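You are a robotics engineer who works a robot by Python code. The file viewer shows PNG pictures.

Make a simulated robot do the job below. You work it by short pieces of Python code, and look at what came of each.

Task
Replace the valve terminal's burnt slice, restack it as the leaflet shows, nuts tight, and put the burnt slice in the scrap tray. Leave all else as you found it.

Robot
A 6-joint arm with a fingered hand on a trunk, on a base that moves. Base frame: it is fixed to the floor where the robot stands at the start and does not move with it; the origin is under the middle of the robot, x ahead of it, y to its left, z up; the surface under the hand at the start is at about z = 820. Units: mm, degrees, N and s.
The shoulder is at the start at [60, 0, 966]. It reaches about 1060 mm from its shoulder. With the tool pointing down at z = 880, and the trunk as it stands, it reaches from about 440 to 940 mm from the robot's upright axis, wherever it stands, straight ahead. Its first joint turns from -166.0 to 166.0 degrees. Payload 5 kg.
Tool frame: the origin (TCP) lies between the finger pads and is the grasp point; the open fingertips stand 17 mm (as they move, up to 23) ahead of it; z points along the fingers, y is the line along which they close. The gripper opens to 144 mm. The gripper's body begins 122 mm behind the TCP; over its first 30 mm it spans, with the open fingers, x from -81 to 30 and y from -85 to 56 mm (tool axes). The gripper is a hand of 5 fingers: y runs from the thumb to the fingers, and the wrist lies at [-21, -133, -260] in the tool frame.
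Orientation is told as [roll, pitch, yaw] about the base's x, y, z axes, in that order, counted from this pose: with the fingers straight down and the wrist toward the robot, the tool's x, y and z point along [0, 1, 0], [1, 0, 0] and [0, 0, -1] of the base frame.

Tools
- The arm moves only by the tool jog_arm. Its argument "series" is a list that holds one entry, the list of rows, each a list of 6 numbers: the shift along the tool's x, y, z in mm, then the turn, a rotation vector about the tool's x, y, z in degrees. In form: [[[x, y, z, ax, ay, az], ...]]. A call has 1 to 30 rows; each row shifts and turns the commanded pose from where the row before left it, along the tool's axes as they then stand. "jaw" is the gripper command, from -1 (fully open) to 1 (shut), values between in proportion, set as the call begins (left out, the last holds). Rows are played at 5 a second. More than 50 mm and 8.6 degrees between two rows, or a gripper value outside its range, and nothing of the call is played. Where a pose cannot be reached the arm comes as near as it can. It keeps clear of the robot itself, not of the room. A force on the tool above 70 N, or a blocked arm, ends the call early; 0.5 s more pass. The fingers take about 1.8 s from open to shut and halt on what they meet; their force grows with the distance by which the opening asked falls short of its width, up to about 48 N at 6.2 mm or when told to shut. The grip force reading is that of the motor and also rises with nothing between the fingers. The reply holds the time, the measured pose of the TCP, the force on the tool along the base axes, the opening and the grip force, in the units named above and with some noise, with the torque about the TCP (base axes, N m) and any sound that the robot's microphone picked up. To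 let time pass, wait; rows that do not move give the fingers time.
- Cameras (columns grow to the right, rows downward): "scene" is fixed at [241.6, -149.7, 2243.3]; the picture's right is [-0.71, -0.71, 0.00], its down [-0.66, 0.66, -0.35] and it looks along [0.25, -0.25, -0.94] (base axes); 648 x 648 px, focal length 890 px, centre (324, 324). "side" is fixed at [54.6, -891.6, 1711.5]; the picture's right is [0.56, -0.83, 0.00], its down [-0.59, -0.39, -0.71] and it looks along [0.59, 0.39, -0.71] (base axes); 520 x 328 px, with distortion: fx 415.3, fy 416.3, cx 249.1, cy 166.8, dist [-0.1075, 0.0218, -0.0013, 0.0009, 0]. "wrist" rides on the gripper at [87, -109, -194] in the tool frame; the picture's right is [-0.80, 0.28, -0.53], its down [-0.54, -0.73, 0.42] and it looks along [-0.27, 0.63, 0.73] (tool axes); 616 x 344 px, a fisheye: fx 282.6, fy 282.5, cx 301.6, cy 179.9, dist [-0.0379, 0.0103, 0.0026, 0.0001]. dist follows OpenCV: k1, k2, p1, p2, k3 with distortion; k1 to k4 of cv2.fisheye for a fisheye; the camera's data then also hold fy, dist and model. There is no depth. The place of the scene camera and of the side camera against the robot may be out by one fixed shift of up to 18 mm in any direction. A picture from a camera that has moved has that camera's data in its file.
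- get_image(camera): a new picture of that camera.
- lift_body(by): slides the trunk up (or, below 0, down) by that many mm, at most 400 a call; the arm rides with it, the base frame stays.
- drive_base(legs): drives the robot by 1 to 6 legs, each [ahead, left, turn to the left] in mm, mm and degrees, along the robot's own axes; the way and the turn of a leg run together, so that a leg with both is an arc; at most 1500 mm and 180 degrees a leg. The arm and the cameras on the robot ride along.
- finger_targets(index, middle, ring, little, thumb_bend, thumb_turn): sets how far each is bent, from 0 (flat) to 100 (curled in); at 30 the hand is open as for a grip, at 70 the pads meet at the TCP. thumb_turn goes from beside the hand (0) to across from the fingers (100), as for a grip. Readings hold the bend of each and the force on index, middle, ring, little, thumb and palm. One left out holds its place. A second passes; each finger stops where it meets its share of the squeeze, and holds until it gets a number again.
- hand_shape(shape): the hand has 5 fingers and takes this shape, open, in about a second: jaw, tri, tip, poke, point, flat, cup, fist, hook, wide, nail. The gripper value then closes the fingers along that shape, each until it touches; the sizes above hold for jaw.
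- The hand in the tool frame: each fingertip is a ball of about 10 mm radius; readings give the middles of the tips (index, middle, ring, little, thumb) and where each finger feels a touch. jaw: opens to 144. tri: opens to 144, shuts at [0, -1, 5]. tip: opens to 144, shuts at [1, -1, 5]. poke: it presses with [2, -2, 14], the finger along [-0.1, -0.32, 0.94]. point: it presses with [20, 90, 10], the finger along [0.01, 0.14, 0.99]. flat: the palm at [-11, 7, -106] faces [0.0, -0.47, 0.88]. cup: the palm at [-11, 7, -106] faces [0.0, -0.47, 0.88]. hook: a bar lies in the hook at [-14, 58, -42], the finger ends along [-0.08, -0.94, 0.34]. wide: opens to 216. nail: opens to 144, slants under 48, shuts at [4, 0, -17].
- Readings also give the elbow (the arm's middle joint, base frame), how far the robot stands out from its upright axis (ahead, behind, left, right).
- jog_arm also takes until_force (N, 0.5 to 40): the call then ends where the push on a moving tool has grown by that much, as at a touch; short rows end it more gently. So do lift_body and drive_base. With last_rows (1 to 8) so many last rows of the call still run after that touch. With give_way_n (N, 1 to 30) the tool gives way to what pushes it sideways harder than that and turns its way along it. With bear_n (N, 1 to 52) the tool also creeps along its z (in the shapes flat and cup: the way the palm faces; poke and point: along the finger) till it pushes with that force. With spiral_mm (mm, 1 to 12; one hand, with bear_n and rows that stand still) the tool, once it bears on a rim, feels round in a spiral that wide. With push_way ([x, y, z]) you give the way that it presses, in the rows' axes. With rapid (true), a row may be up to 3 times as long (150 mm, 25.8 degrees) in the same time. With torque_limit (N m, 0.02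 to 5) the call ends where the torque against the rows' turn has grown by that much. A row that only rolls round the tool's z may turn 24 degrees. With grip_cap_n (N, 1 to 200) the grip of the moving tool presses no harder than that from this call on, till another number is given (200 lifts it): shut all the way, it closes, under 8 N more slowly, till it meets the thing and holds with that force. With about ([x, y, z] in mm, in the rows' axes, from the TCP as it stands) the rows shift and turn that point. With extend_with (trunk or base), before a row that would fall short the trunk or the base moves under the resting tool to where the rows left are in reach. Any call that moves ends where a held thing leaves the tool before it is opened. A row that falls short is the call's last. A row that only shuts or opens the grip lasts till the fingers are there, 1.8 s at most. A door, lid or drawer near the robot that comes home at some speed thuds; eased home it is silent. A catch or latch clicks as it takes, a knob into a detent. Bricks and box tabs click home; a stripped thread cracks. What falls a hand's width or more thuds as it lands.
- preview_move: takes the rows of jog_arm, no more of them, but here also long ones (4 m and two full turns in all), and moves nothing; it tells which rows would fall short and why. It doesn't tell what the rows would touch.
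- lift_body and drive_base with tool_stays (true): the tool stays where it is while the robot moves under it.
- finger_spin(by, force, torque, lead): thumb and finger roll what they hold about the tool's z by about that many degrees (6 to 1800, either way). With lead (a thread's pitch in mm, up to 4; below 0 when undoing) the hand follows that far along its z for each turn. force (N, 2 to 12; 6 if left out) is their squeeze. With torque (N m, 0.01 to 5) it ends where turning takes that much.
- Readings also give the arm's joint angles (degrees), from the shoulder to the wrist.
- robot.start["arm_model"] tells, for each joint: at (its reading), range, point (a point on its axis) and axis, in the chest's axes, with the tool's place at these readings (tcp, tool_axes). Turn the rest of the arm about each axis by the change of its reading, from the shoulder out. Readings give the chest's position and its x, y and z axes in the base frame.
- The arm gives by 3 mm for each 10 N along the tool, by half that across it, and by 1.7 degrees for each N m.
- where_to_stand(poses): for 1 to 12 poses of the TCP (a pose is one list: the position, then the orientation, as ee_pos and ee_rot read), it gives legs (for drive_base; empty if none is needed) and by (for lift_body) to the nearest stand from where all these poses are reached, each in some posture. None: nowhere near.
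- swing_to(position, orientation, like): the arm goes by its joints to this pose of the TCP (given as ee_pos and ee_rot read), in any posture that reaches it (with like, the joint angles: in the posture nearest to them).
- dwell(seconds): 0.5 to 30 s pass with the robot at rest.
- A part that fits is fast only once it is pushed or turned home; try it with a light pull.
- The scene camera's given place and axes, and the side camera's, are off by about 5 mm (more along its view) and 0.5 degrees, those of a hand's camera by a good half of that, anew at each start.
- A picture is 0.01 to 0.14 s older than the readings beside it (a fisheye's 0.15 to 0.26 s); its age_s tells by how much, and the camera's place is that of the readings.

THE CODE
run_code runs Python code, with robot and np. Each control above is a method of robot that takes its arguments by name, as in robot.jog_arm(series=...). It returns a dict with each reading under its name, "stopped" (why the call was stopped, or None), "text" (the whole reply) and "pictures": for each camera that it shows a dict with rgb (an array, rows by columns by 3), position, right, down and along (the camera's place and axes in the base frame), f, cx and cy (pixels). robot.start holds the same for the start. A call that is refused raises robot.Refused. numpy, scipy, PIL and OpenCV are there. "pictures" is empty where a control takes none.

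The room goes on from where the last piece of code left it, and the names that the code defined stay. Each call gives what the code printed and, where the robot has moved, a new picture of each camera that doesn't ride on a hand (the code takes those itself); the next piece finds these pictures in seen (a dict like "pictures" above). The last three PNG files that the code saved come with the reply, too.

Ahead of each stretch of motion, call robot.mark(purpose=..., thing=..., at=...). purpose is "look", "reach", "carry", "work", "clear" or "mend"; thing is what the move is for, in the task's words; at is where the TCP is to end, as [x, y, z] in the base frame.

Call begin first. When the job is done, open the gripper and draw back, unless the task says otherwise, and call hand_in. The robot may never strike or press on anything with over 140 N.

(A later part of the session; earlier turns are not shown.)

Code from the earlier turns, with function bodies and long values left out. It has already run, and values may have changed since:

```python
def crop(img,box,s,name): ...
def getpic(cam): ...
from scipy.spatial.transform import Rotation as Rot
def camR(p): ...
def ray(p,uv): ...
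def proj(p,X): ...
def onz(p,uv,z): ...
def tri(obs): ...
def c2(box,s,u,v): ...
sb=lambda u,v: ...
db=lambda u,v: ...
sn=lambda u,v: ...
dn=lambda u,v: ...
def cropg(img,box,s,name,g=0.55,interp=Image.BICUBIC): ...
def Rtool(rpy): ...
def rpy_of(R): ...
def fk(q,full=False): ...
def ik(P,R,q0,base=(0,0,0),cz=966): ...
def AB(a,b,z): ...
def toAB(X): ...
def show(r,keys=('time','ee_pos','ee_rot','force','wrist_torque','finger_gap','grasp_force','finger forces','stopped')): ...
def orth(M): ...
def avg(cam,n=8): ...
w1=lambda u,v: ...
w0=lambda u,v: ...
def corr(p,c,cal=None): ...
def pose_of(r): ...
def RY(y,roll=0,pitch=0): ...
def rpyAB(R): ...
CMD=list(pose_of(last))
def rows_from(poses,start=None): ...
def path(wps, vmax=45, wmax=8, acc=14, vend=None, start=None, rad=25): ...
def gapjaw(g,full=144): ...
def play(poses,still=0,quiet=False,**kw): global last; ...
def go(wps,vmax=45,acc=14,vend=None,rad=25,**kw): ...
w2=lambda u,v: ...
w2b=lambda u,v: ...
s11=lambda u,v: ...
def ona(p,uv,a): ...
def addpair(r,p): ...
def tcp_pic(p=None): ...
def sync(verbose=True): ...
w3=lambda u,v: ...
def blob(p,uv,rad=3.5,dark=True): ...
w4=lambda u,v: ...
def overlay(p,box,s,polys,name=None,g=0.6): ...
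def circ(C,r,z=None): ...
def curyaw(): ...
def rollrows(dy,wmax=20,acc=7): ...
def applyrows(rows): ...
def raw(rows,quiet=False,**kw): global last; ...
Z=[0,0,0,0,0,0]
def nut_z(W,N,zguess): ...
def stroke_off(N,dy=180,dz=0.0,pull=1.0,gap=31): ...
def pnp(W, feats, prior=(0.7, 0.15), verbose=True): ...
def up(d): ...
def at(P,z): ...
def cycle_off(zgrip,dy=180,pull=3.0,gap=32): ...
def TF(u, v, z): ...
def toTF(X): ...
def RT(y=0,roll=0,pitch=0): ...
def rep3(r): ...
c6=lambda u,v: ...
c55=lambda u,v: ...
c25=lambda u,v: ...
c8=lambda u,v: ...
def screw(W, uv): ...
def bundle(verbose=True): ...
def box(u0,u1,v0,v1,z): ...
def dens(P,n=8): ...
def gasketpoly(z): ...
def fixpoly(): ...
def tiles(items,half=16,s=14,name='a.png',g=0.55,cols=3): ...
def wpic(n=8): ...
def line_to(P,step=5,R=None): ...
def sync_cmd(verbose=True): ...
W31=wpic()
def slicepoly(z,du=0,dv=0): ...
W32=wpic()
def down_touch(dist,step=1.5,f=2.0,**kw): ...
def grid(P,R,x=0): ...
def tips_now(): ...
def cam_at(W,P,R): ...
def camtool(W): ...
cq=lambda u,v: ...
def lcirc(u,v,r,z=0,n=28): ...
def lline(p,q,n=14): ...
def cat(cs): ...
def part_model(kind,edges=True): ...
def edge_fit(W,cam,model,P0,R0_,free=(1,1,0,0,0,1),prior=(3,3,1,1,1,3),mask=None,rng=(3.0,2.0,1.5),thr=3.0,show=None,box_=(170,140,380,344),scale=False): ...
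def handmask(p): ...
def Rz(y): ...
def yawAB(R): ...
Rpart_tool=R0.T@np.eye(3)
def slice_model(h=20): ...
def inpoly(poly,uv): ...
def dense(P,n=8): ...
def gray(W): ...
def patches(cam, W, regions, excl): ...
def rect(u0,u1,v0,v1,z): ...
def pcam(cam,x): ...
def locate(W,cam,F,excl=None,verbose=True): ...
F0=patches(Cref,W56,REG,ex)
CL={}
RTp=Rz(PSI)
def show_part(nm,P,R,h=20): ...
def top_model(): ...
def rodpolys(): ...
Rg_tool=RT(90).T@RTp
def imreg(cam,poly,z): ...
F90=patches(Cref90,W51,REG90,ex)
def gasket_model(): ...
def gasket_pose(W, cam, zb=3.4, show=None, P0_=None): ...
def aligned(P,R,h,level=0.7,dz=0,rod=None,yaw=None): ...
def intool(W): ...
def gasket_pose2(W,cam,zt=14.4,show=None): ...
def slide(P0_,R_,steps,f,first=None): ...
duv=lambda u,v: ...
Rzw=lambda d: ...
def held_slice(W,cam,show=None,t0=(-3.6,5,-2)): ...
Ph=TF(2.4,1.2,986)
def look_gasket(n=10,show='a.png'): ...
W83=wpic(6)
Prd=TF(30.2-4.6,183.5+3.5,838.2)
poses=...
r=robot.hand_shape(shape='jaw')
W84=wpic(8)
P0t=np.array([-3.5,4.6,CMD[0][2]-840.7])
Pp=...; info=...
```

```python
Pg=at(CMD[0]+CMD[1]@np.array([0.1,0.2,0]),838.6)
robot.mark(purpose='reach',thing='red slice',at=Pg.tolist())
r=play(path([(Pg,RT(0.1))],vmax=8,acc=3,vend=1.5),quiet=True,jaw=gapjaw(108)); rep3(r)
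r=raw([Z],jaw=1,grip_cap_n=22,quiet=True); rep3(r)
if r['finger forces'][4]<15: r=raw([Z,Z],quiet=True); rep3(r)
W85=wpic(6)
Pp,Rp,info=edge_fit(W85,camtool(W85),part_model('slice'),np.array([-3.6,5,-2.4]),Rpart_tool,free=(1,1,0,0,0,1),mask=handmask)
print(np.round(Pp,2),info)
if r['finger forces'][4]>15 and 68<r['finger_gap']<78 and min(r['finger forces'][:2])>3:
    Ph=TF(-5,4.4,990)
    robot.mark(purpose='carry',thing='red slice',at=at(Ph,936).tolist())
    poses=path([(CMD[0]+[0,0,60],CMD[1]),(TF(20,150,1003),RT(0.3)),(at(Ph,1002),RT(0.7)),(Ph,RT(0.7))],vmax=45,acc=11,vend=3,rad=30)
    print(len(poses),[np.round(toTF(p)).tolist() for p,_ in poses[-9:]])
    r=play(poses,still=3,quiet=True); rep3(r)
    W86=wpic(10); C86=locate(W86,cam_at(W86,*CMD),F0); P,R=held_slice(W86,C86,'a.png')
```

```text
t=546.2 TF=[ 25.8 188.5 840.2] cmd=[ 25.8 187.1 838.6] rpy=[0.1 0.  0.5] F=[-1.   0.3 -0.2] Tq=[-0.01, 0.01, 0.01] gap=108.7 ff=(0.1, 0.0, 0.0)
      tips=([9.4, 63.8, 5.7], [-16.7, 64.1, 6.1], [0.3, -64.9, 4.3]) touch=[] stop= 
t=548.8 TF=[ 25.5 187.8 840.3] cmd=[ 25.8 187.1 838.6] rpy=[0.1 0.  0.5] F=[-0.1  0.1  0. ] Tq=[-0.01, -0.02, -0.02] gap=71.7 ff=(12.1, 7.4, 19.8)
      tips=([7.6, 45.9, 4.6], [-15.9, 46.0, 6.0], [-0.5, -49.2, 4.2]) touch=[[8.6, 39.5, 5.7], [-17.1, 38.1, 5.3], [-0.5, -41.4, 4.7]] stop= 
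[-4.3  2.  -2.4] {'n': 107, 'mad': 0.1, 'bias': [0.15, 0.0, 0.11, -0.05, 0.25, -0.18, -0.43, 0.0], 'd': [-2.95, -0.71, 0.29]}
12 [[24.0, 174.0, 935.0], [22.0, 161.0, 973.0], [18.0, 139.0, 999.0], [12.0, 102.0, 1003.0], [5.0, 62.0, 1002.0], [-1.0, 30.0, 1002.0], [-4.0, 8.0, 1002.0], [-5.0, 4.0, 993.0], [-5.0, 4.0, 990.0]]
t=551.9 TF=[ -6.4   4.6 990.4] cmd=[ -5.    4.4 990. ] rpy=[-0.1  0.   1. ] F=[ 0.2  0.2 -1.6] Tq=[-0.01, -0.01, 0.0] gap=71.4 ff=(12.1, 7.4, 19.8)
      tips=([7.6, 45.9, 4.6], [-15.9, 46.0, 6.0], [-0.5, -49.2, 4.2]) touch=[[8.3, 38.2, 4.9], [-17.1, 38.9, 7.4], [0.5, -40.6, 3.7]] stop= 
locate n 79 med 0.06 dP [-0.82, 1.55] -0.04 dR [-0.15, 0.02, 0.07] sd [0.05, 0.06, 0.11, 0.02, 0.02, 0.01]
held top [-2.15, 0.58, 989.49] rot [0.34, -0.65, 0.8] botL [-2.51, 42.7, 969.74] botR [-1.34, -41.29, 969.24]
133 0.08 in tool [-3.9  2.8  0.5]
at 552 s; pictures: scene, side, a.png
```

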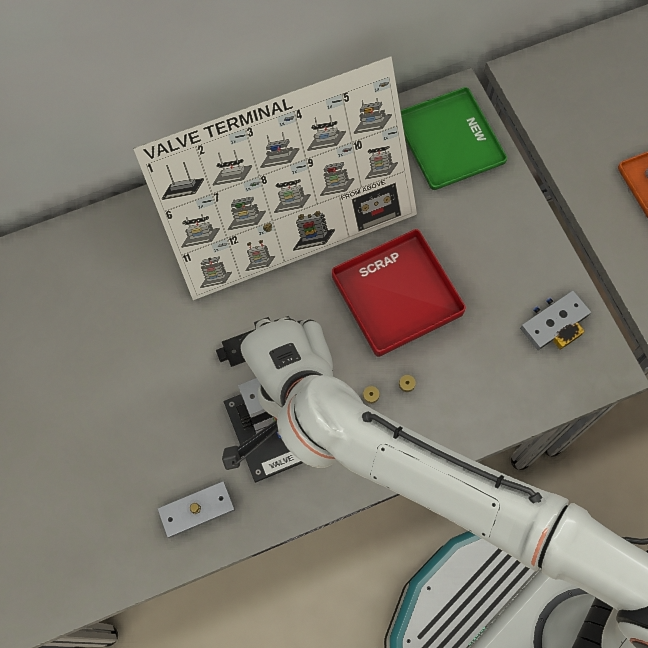

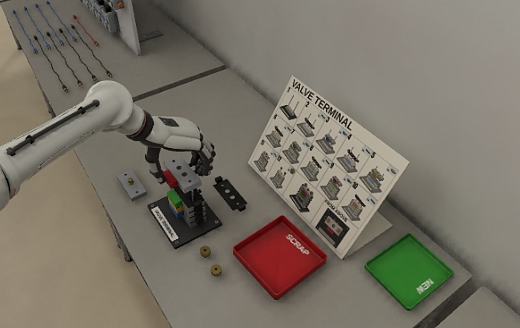

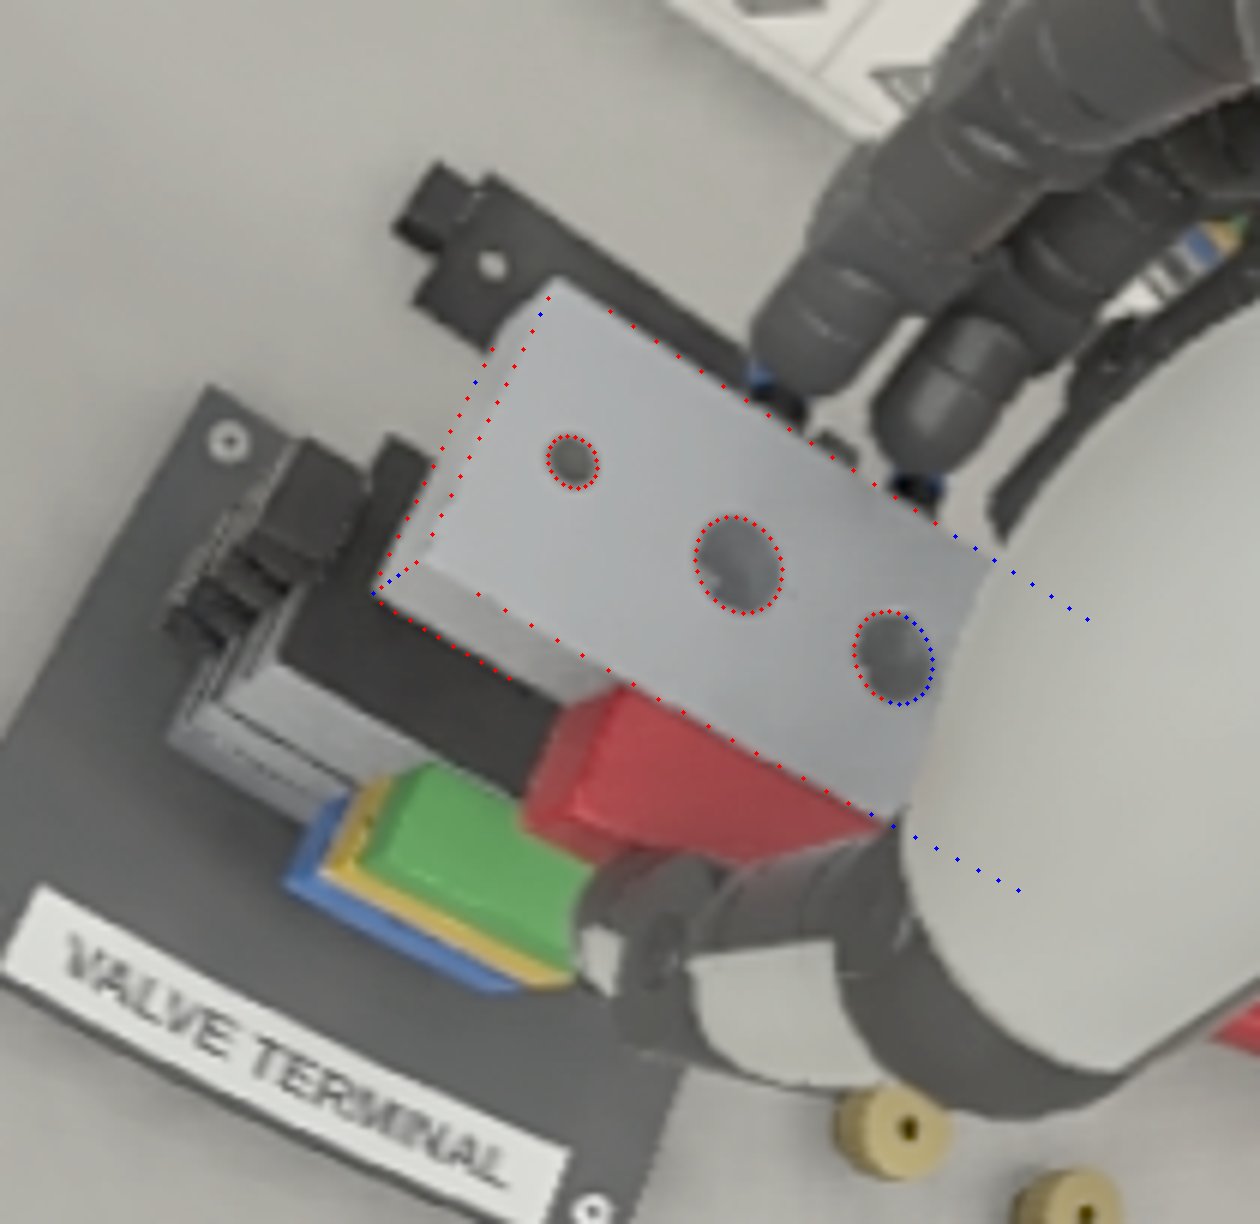

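```python
Pa,Ra=aligned(P,R,20,level=0.6,rod=(-0.3,0.7)); print(toTF(Pa),rpyAB(Ra))
r=slide(Pa,Ra,[0,0.7,1,1.3,2,2,2,3,4]+[5]*6+[3,2,1.5,1.5,1.2],6)
W87=wpic(6); cropg(W87['rgb'],(130,100,430,344),4,'a.png')
P,R=held_slice(W87,cam_at(W87,*pose_of(r)))
```

```text
[ -3.2   4.5 990. ] [-0.2  0.4  0.6]
t=556.1 TF=[ -2.    4.8 936.6] cmd=[ -3.2   4.5 934.8] rpy=[-0.1 -0.   0.5] F=[-0.3  2.9  3.1] Tq=[-0.02, 0.01, 0.0] gap=71.4 ff=(12.0, 8.3, 20.5)
      tips=([7.6, 45.9, 4.6], [-15.9, 46.0, 6.0], [-1.0, -48.9, 4.2]) touch=[[7.8, 38.9, 5.0], [-15.7, 39.9, 5.7], [-1.8, -40.8, 3.7]] stop= 
held top [0.55, 0.29, 937.93] rot [2.02, -0.6, 1.02] botL [-0.02, 42.97, 919.42] botR [1.51, -40.97, 916.46]
130 0.12 in tool [-4.2  3.7 -3.1]
at 556 s; pictures: scene, side, a.png
```

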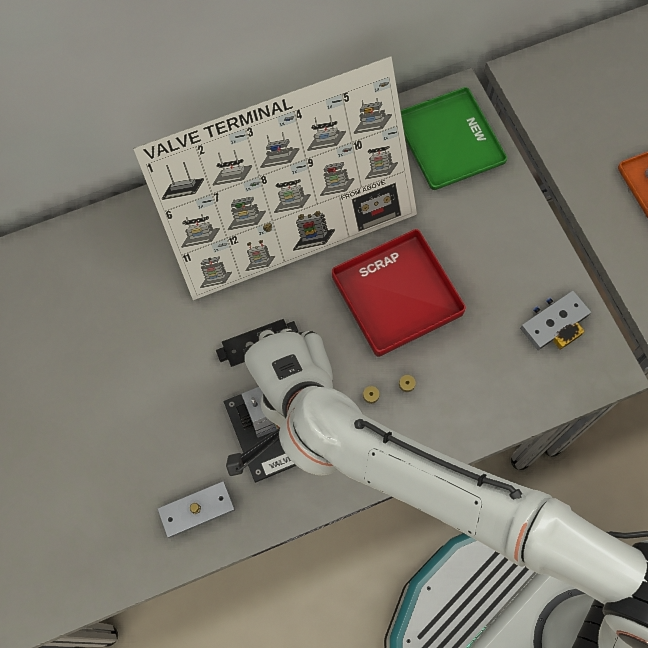

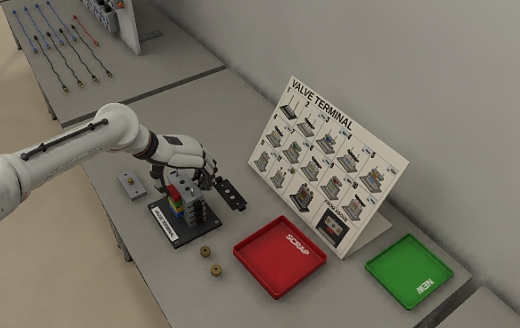

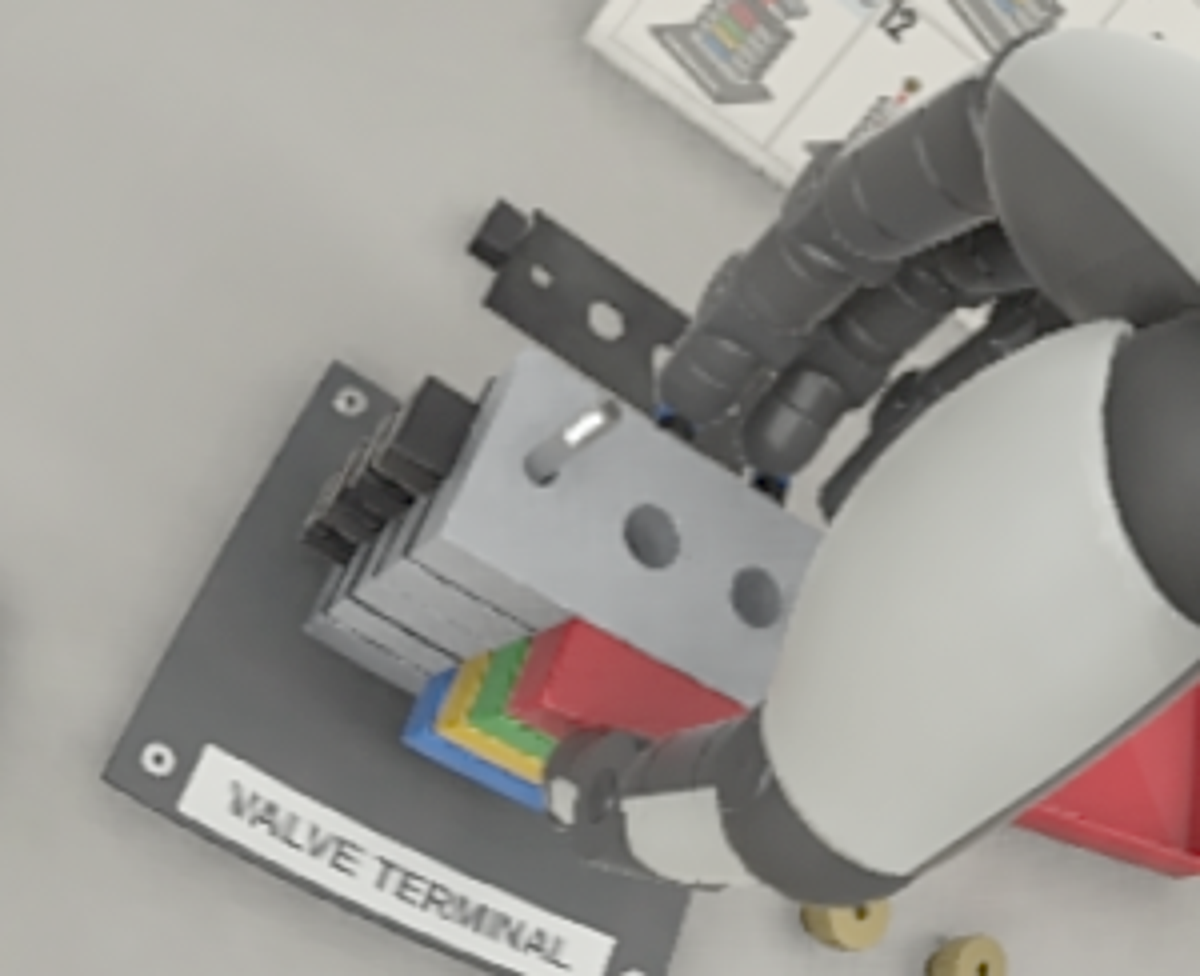

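```python
robot.mark(purpose='clear',thing='red slice',at=at(CMD[0],997).tolist())
r=raw([[0,0,-1.5,0,0,0],Z,Z],jaw=gapjaw(108),quiet=True); rep3(r)
W88=wpic(8); C88=locate(W88,cam_at(W88,*CMD),F0)
m=cat([lcirc(0,14,7,0),lcirc(0,-14,7,0),lline((24,-55,0),(24,55,0),24),lline((-24,-55,0),(-24,55,0),24),lline((-24,55,0),(24,55,0))])
P,R,info=edge_fit(W88,C88,m,TF(0,0.5,938),RTp,free=(1,1,1,1,1,1),prior=(3,3,2,3,3,3),mask=handmask,thr=1.5,show='a.png'); show_part('red',P,R); print(info)
W32s=edge_fit(W32,cam_at(W32,*W32['cmd']),m,TF(0,0.5,938),RTp,free=(1,1,1,1,1,1),prior=(3,3,2,3,3,3),mask=handmask,thr=1.5,show='b.png'); show_part('red before',*W32s[:2])
```

```text
t=557.3 TF=[ -3.3   3.4 935.2] cmd=[ -3.2   4.5 936.3] rpy=[-0.2  0.1  0.5] F=[0.7 0.8 0.5] Tq=[-0.02, 0.01, -0.01] gap=105.9 ff=(0.1, 0.0, 0.0)
      tips=([9.3, 64.5, 6.6], [-16.2, 62.4, 6.2], [-0.3, -64.8, 3.4]) touch=[] stop= 
locate n 67 med 0.07 dP [-0.3, -0.54] -0.64 dR [-0.04, -0.33, 0.1] sd [0.05, 0.07, 0.1, 0.02, 0.02, 0.02]
red top [-0.88, 0.65, 937.75] rot [1.58, -1.38, 1.15] botL [-1.28, 43.19, 918.92] botR [0.46, -40.76, 916.61]
{'n': 88, 'mad': 0.13, 'bias': [0.23, 0.17, -0.11, -0.28, 0.0], 'd': [-0.88, 0.15, -0.25, 1.59, -1.37, 1.16]}
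red before top [-1.83, -0.44, 938.6] rot [0.62, -0.26, 0.66] botL [-2.23, 41.77, 919.06] botR [-1.26, -42.22, 918.15]
at 557 s; pictures: scene, side, a.png, b.png
```

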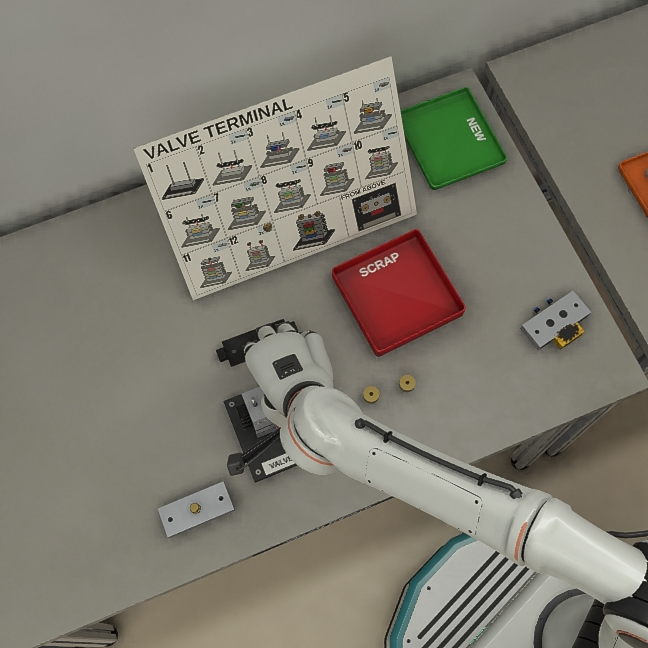

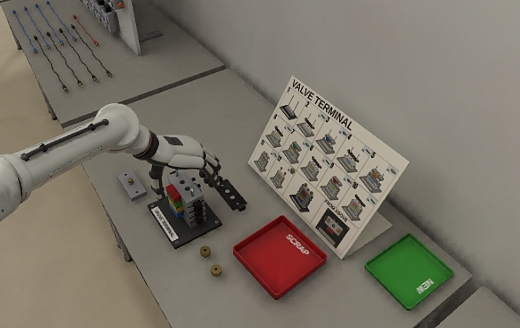

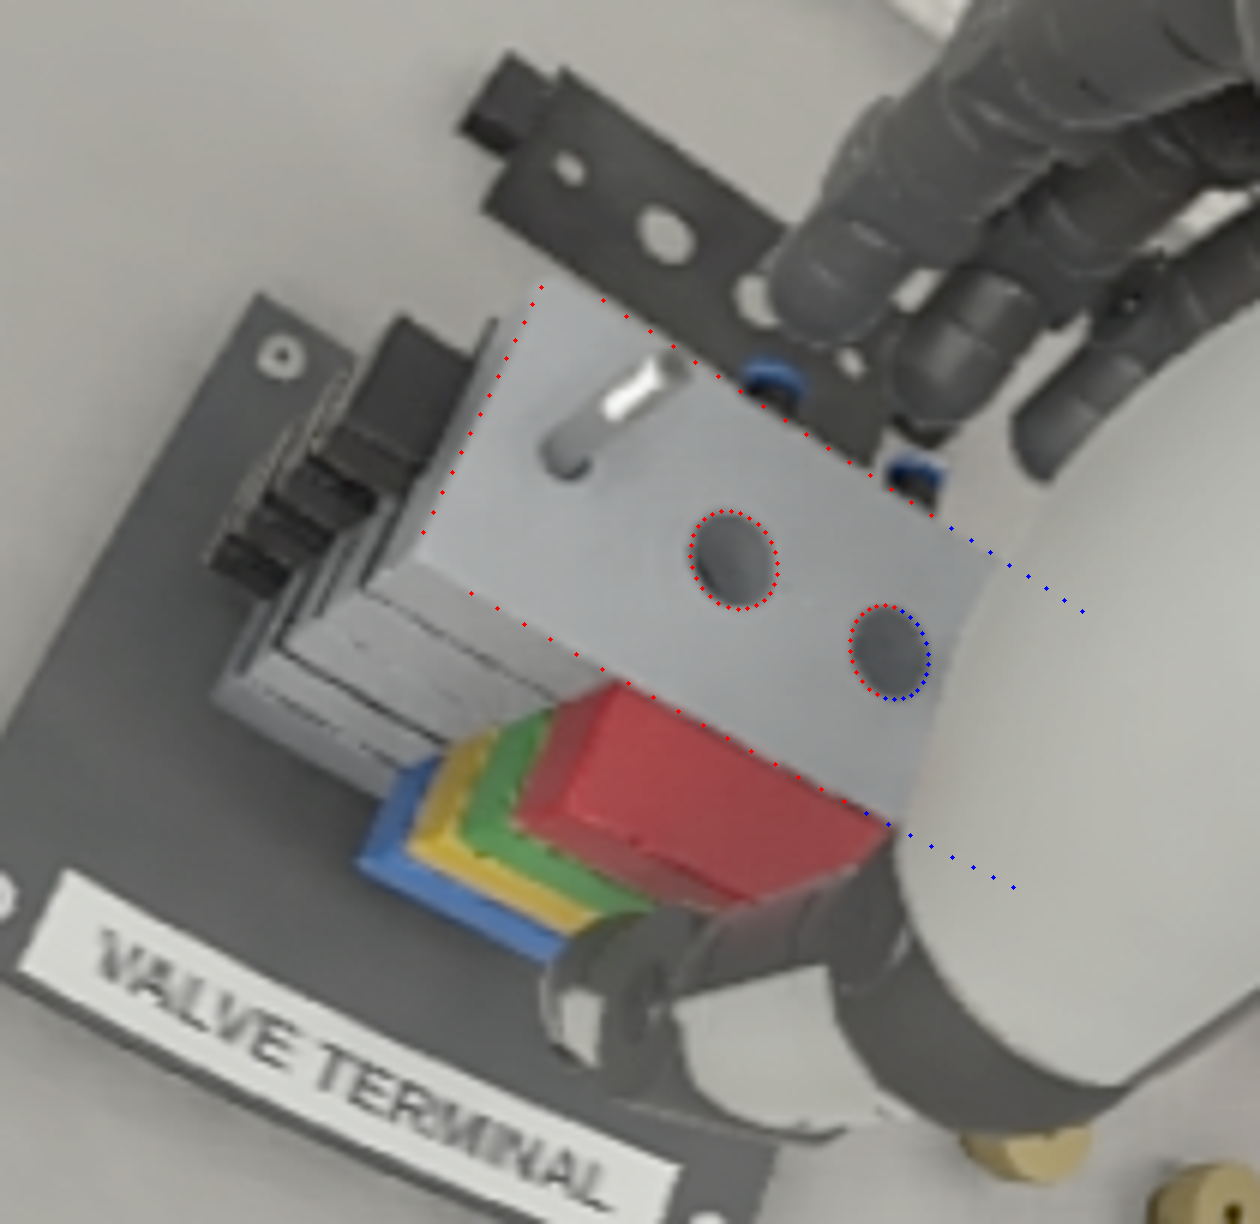

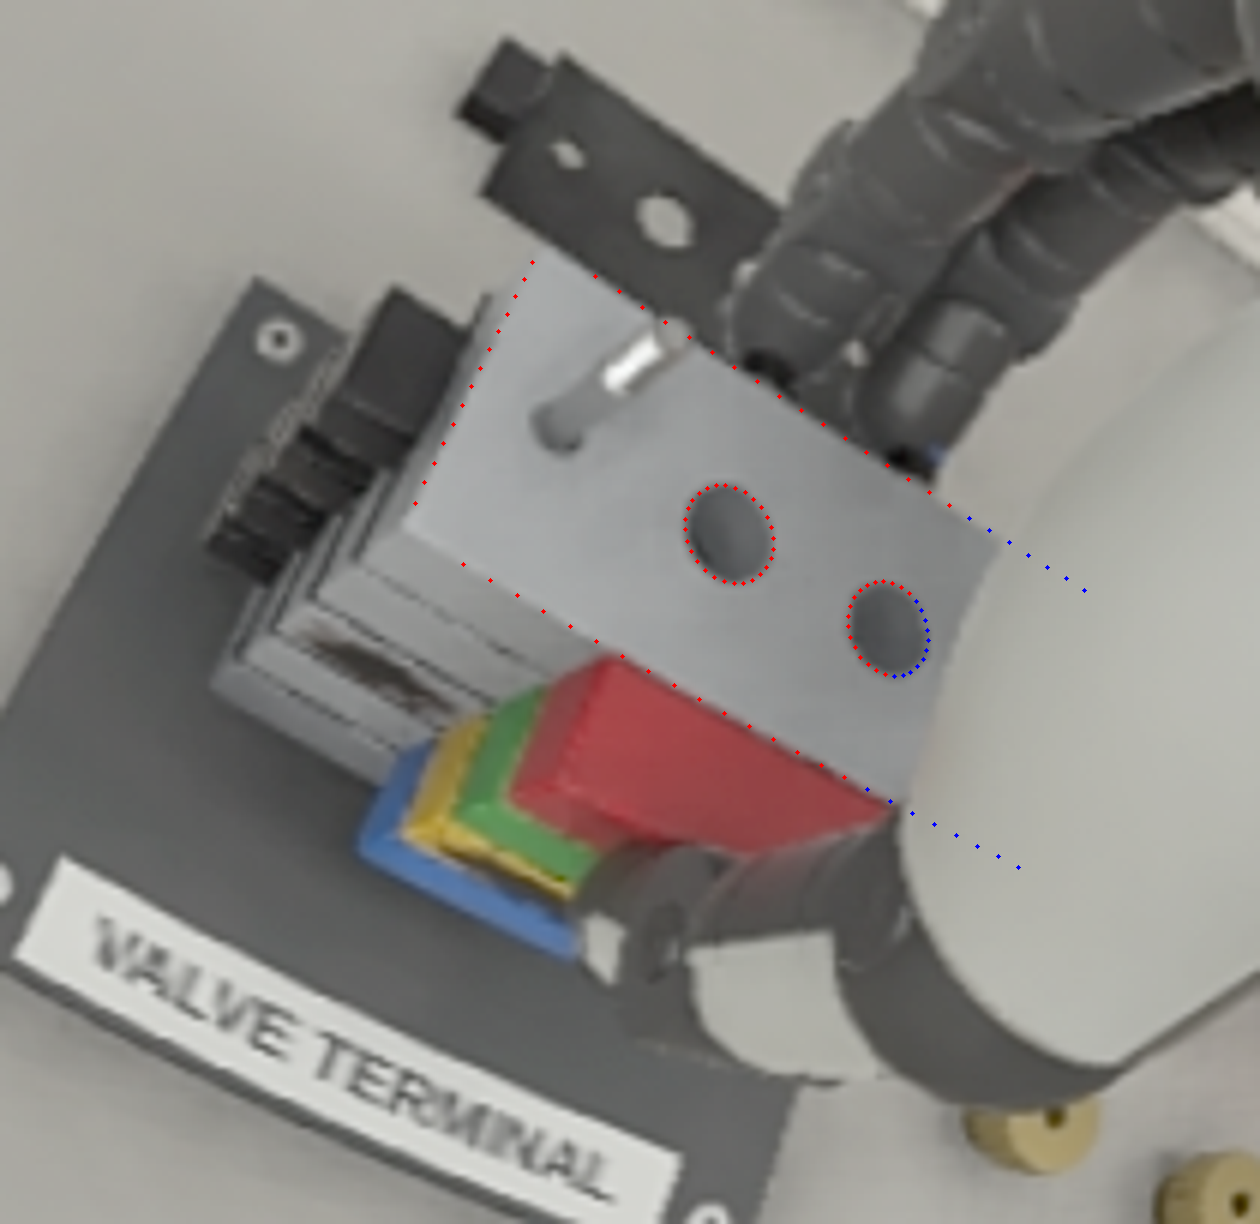

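```python
P,R,info=edge_fit(W31,CL['W31'],gasket_model(),TF(130,-3,822.2),RTp,free=(1,1,0,0,0,1),mask=handmask,rng=(4,3,2,1.5)); show_part('g5',P,R,0)
g5=toTF(P); y5=Rot.from_matrix(RTp.T@R).as_euler('xyz',degrees=True)[2]
Pg5=TF(g5[0]+0.5+1.5,g5[1]-0.8+1.0,836.2); Rg5=RT(90+y5-0.3)
poses=path([(at(CMD[0],997),RT(0)),(TF(110,-2,997),RT(78)),(at(Pg5,940),Rg5),(at(Pg5,864),Rg5)],vmax=45,acc=10,vend=5,rad=14)
print(len(poses),[(np.round(toTF(p)).tolist(),float(rpyAB(r)[2].round())) for p,r in poses[-9:]])
pv=robot.preview_move(series=[rows_from(poses+[(Pg5,Rg5)])]); print(pv['text'][:60])
if pv['text'].startswith('every row'):
    robot.mark(purpose='reach',thing='gasket',at=Pg5.tolist())
    r=play(poses,quiet=True); rep3(r)
    r=robot.hand_shape(shape='tip'); last=r; rep3(r)
    W89=wpic(8)
    Pp,Rp,info=edge_fit(W89,camtool(W89),gasket_model(),np.array([1.5,-1,CMD[0][2]-822.2]),Rg_tool,free=(1,1,0,0,0,1),mask=handmask,show='a.png',rng=(4,3,2,1.5))
    print(np.round(Pp,2),info)
```

```text
g5 top [131.31, -2.32, 822.2] rot [0.0, 0.0, -0.67] botL [131.8, 39.67, 822.2] botR [130.82, -44.32, 822.2]
19 [([82.0, -0.0, 997.0], 59.0), ([93.0, -1.0, 997.0], 67.0), ([104.0, -2.0, 997.0], 74.0), ([118.0, -2.0, 979.0], 82.0), ([132.0, -2.0, 939.0], 89.0), ([133.0, -2.0, 907.0], 89.0), ([133.0, -2.0, 883.0], 89.0), ([133.0, -2.0, 869.0], 89.0), ([133.0, -2.0, 864.0], 89.0)]
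every row is in reach
fingertips at the last pose, as now be
t=562.1 TF=[133.1  -4.6 865.6] cmd=[133.3  -2.1 864. ] rpy=[-0.   0.2 89.2] F=[-0.5  0.9  0.5] Tq=[0.01, -0.02, 0.01] gap=107.6 ff=(0.0, 0.0, 0.0)
      tips=([9.3, 64.5, 6.6], [-16.9, 64.5, 5.8], [0.1, -66.0, 4.0]) touch=[] stop= 
t=563.0 TF=[133.2  -4.8 865.9] cmd=[133.3  -2.1 864. ] rpy=[-0.1  0.1 89.1] F=[-0.5 -0.2  0.8] Tq=[0.0, -0.03, -0.01] gap=137.1 ff=(0.1, 0.0, 0.0)
      tips=([1.3, 82.6, 4.0], [-12.8, -5.0, -60.1], [0.7, -82.7, 3.3]) touch=[] stop= 
[ 3.4 -0.9 41.8] {'n': 140, 'mad': 0.11, 'bias': [0.54, 0.36, 0.49, 0.32, 0.05, -0.16], 'd': [-1.94, 0.07, 0.49]}
at 563 s; pictures: scene, side, a.png
```

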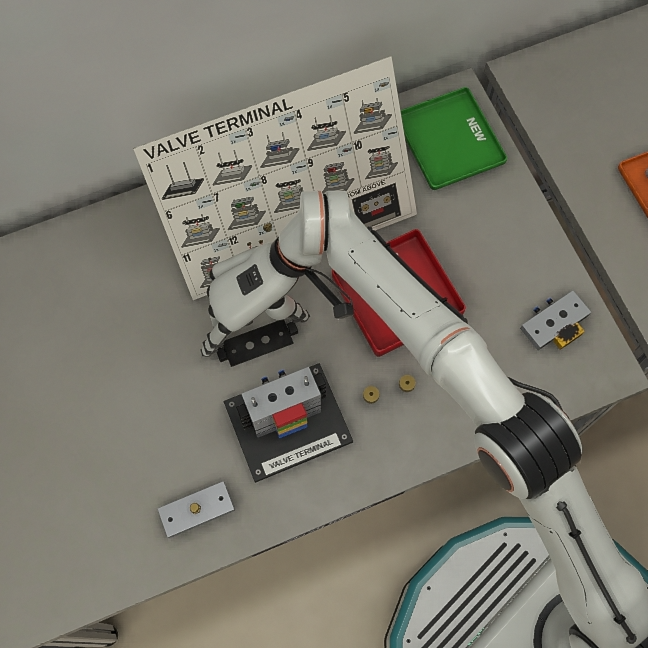

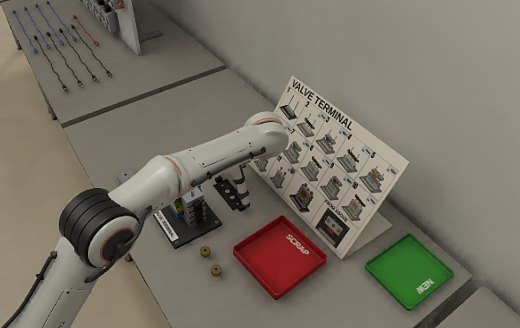

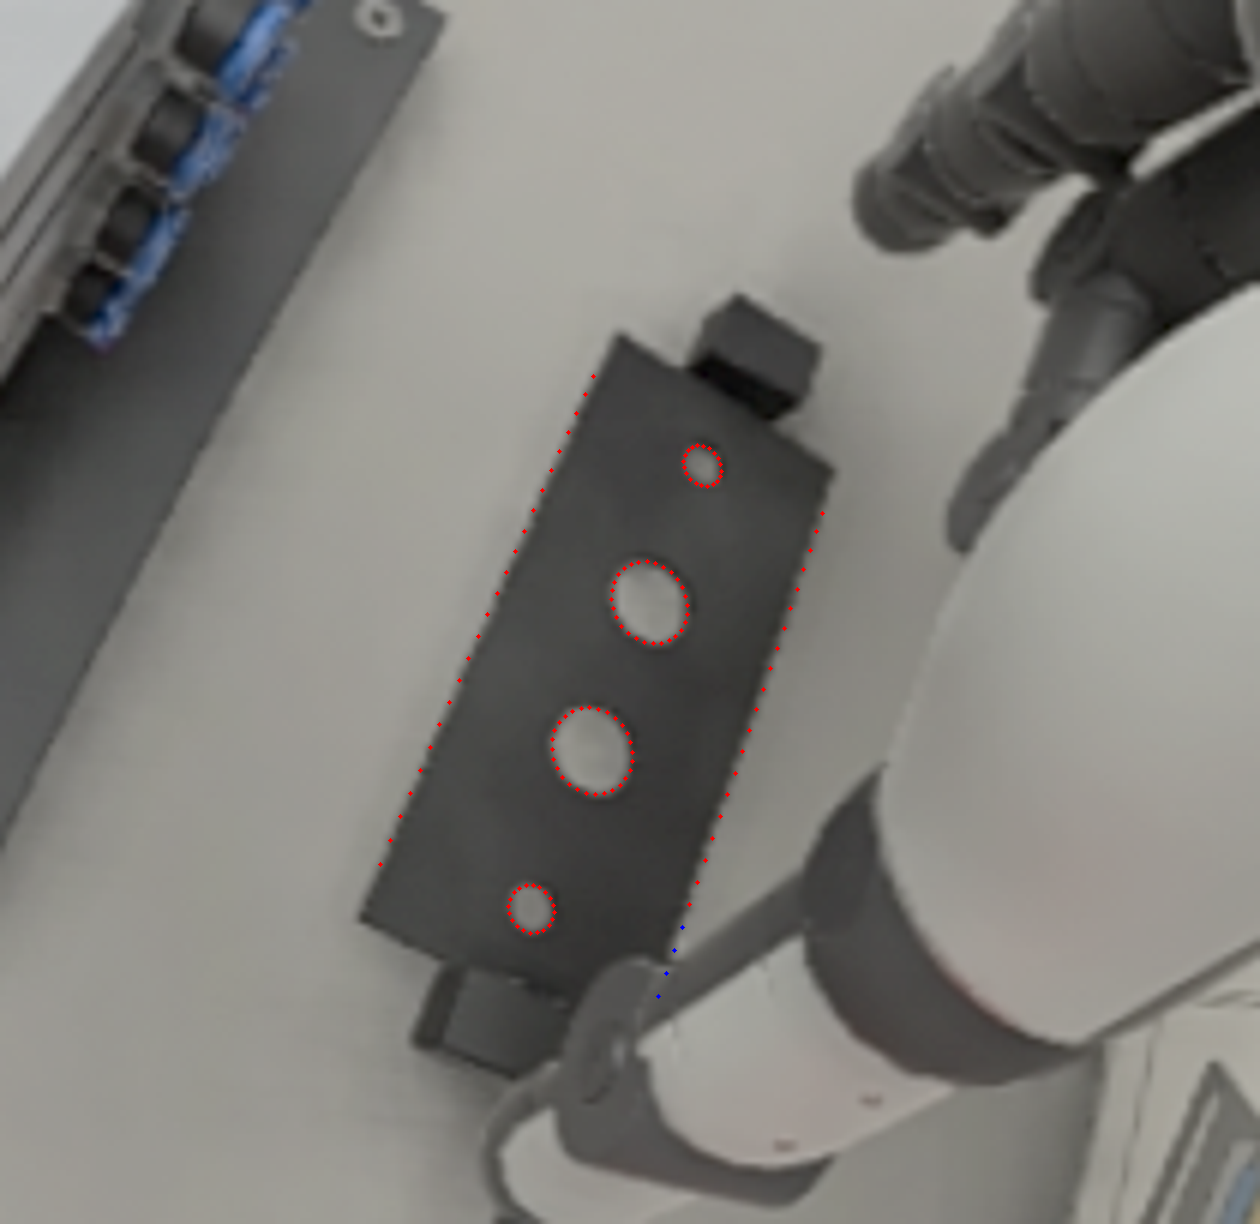

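```python
robot.mark(purpose='reach',thing='gasket',at=Pg5.tolist())
P0_=CMD[0]+duv(-0.8,-1.4); R_=Rzw(0.4)@CMD[1]
poses=[(P0_-[0,0,d],R_) for d in np.cumsum([4,5,5,5,4,2.5,1.5,0.9])]
r=raw(rows_from(poses)+[Z],until_force=4,quiet=True,jaw=-1); rep3(r)
if r['stopped']: CMD[:]=[at(P0_,r['ee_pos'][2]),R_]; sync_cmd()
W90=wpic(6); print(intool(W90))
if not r['stopped'] and r['ee_pos'][2]<838.2:
    r=raw([Z],jaw=1,grip_cap_n=9,quiet=True); rep3(r)
W91=wpic(6); print(intool(W91)); cropg(W91['rgb'],(170,140,380,344),5.5,'a.png')
```

```text
t=565.0 TF=[132.7  -4.1 836.5] cmd=[132.5  -3.5 836.1] rpy=[-0.   0.2 89.6] F=[-1.  -1.  -0.8] Tq=[-0.02, -0.01, -0.06] gap=143.9 ff=(0.1, 0.0, 0.1)
      tips=([0.5, 81.6, 3.8], [-13.1, -5.0, -67.0], [-0.8, -82.5, 3.7]) touch=[] stop= 
(array([3.1, 0.1]), -0.19)
t=566.1 TF=[131.8  -3.8 838.3] cmd=[132.5  -3.5 836.1] rpy=[ 0.   0.3 89.6] F=[0.1 0.1 0.7] Tq=[-0.04, 0.02, 0.03] gap=133.2 ff=(9.5, 0.0, 9.6)
      tips=([0.5, 77.1, 5.4], [-11.7, -4.3, -74.4], [-0.6, -79.5, 4.3]) touch=[[0.6, 69.1, 4.7], [0.3, -71.8, 5.4]] stop= 
(array([ 2.7, -0.7]), -0.13)
at 566 s; pictures: scene, side, a.png
```

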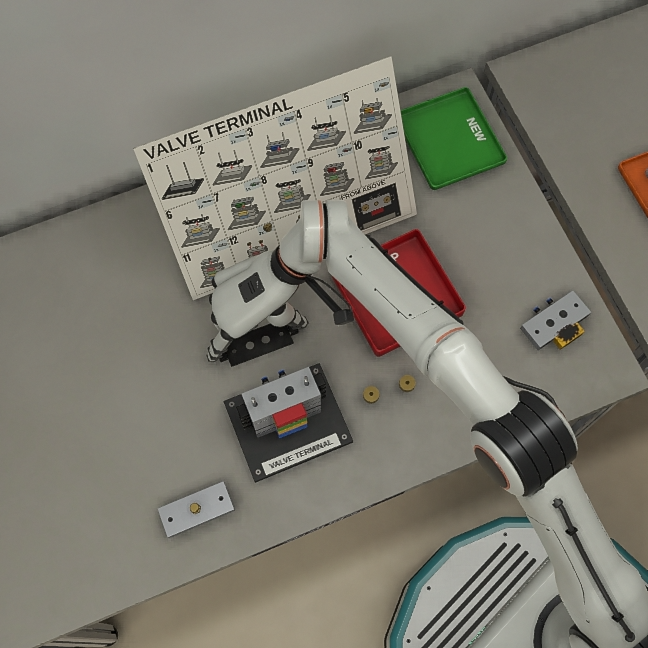

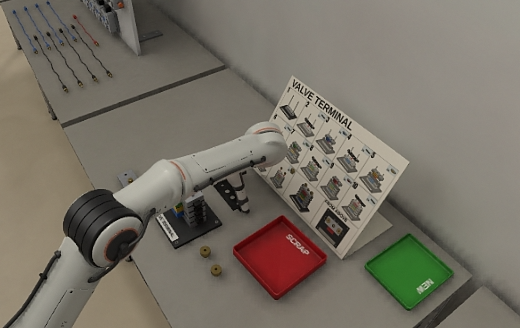

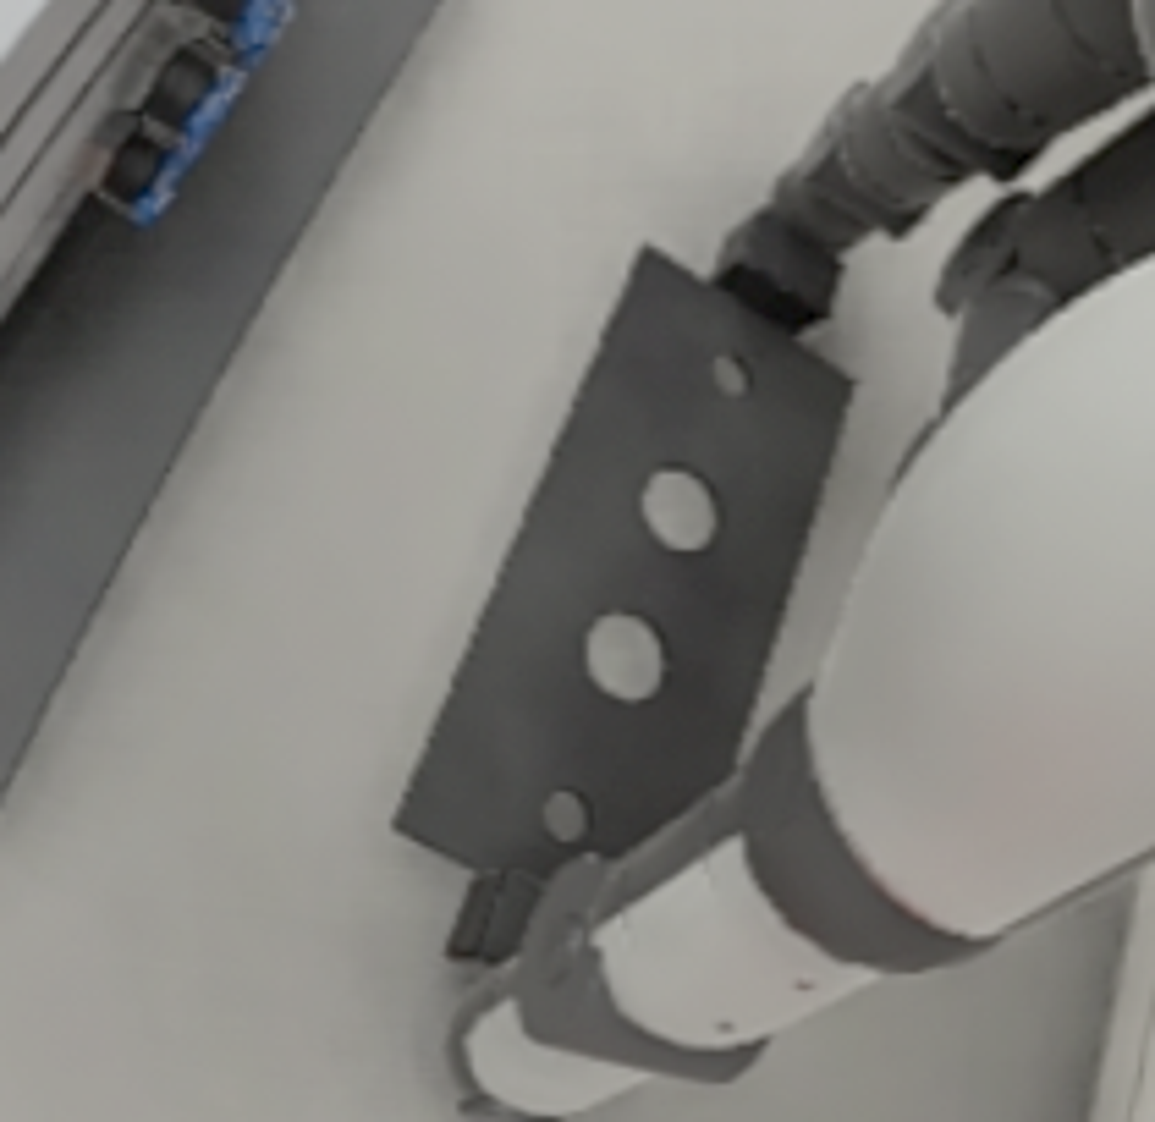

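```python
Ph=TF(2.0,0.3,987)
robot.mark(purpose='carry',thing='gasket',at=at(Ph,954.5).tolist())
poses=path([(CMD[0]+[0,0,70],CMD[1]),(TF(95,-2,999),RT(90)),(at(Ph,998),RT(90.1)),(Ph,RT(90.1))],vmax=42,acc=9,vend=2.5,rad=25)
print(len(poses),[np.round(toTF(p)).tolist() for p,_ in poses[-10:]])
r=play(poses,still=4,quiet=True); rep3(r)
W92,C92,P1,R1,P2,R2=look_gasket()
```

```text
11 [[133.0, -4.0, 863.0], [132.0, -4.0, 890.0], [125.0, -3.0, 924.0], [110.0, -3.0, 963.0], [89.0, -2.0, 994.0], [54.0, -1.0, 999.0], [25.0, -0.0, 998.0], [5.0, 0.0, 998.0], [2.0, 0.0, 989.0], [2.0, 0.0, 987.0]]
t=569.3 TF=[  1.7   0.2 986.2] cmd=[  2.    0.3 987. ] rpy=[ 0.1 -0.2 90.5] F=[-0.1 -0.1 -0.4] Tq=[-0.0, 0.01, 0.0] gap=133.3 ff=(9.4, 0.1, 9.0)
      tips=([-0.5, 75.9, 4.8], [-12.7, -3.0, -82.6], [-0.6, -79.5, 4.3]) touch=[[0.7, 68.7, 4.9], [-0.2, -71.2, 6.0]] stop= 
locate n 113 med 0.17 dP [-0.44, 0.48] 0.15 dR [0.35, 0.0, 0.02] sd [0.06, 0.04, 0.08, 0.01, 0.01, 0.01]
6dof top [-0.3, 0.92, 971.39] rot [0.56, 0.52, 0.05] botL [-0.35, 42.93, 970.29] botR [-0.28, -41.07, 969.48]
3dof top [-0.92, 0.17, 972.75] rot [0.35, -0.0, -0.02] botL [-0.9, 42.18, 971.51] botR [-0.94, -41.82, 970.99]
(array([ 2.6, -0.8]), -0.14)
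at 569 s; pictures: scene, side, a.png
```

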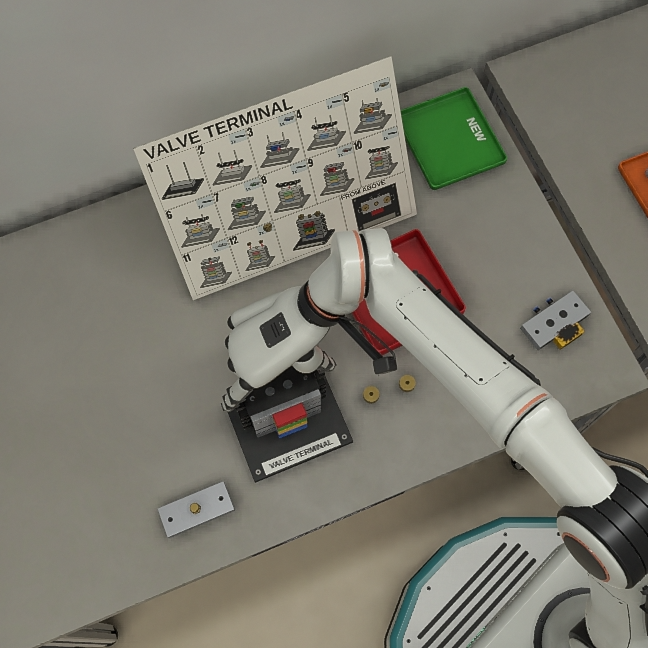

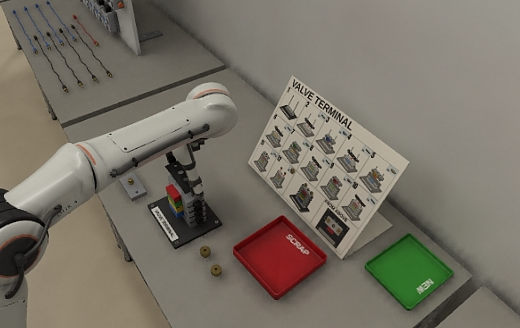

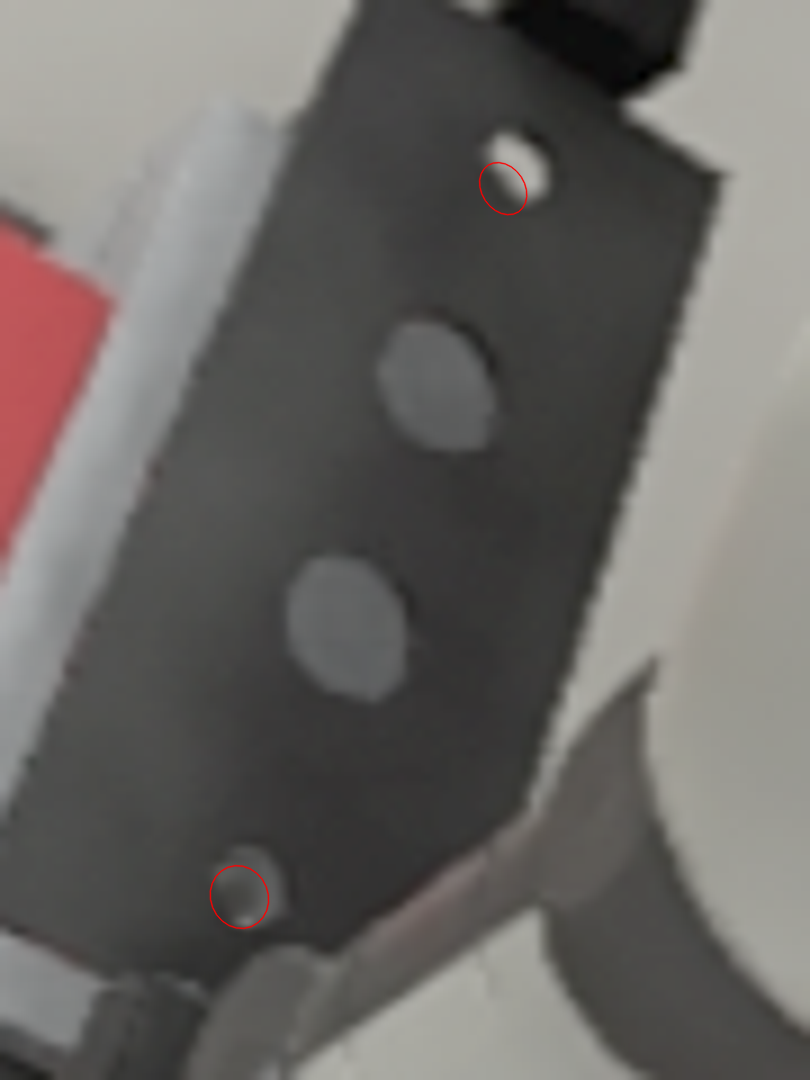

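```python
r=slide(CMD[0]+duv(0.3,-0.7),CMD[1],[0.7,1,1,1.2,1.5,1.5,2,2.5,3.5,4.5,4.5,4,2.5,1.5,1.2,1.2,1.2],3)
W93=wpic(6); cropg(W93['rgb'],(170,140,380,344),5.5,'a.png'); print(intool(W93))
```

```text
cmd offset [-1.01, -0.44, 0.34] sd [0.42, 0.43, 0.4]
t=573.4 TF=[  2.3  -0.3 954. ] cmd=[  1.3  -0.8 954.3] rpy=[ 0.1 -0.1 90.5] F=[-0.6  0.6  0.8] Tq=[-0.06, -0.01, 0.01] gap=131.0 ff=(10.3, 0.0, 9.5)
      tips=([-0.5, 75.9, 4.8], [-12.7, -3.0, -82.6], [-0.6, -79.5, 4.3]) touch=[[0.1, 68.6, 4.4], [0.1, -71.3, 4.5]] stop=stopped in row 17: the force on the tool changed by as much as was ask 
(array([ 2.1, -0.6]), -0.17)
at 573 s; pictures: scene, side, a.png
```

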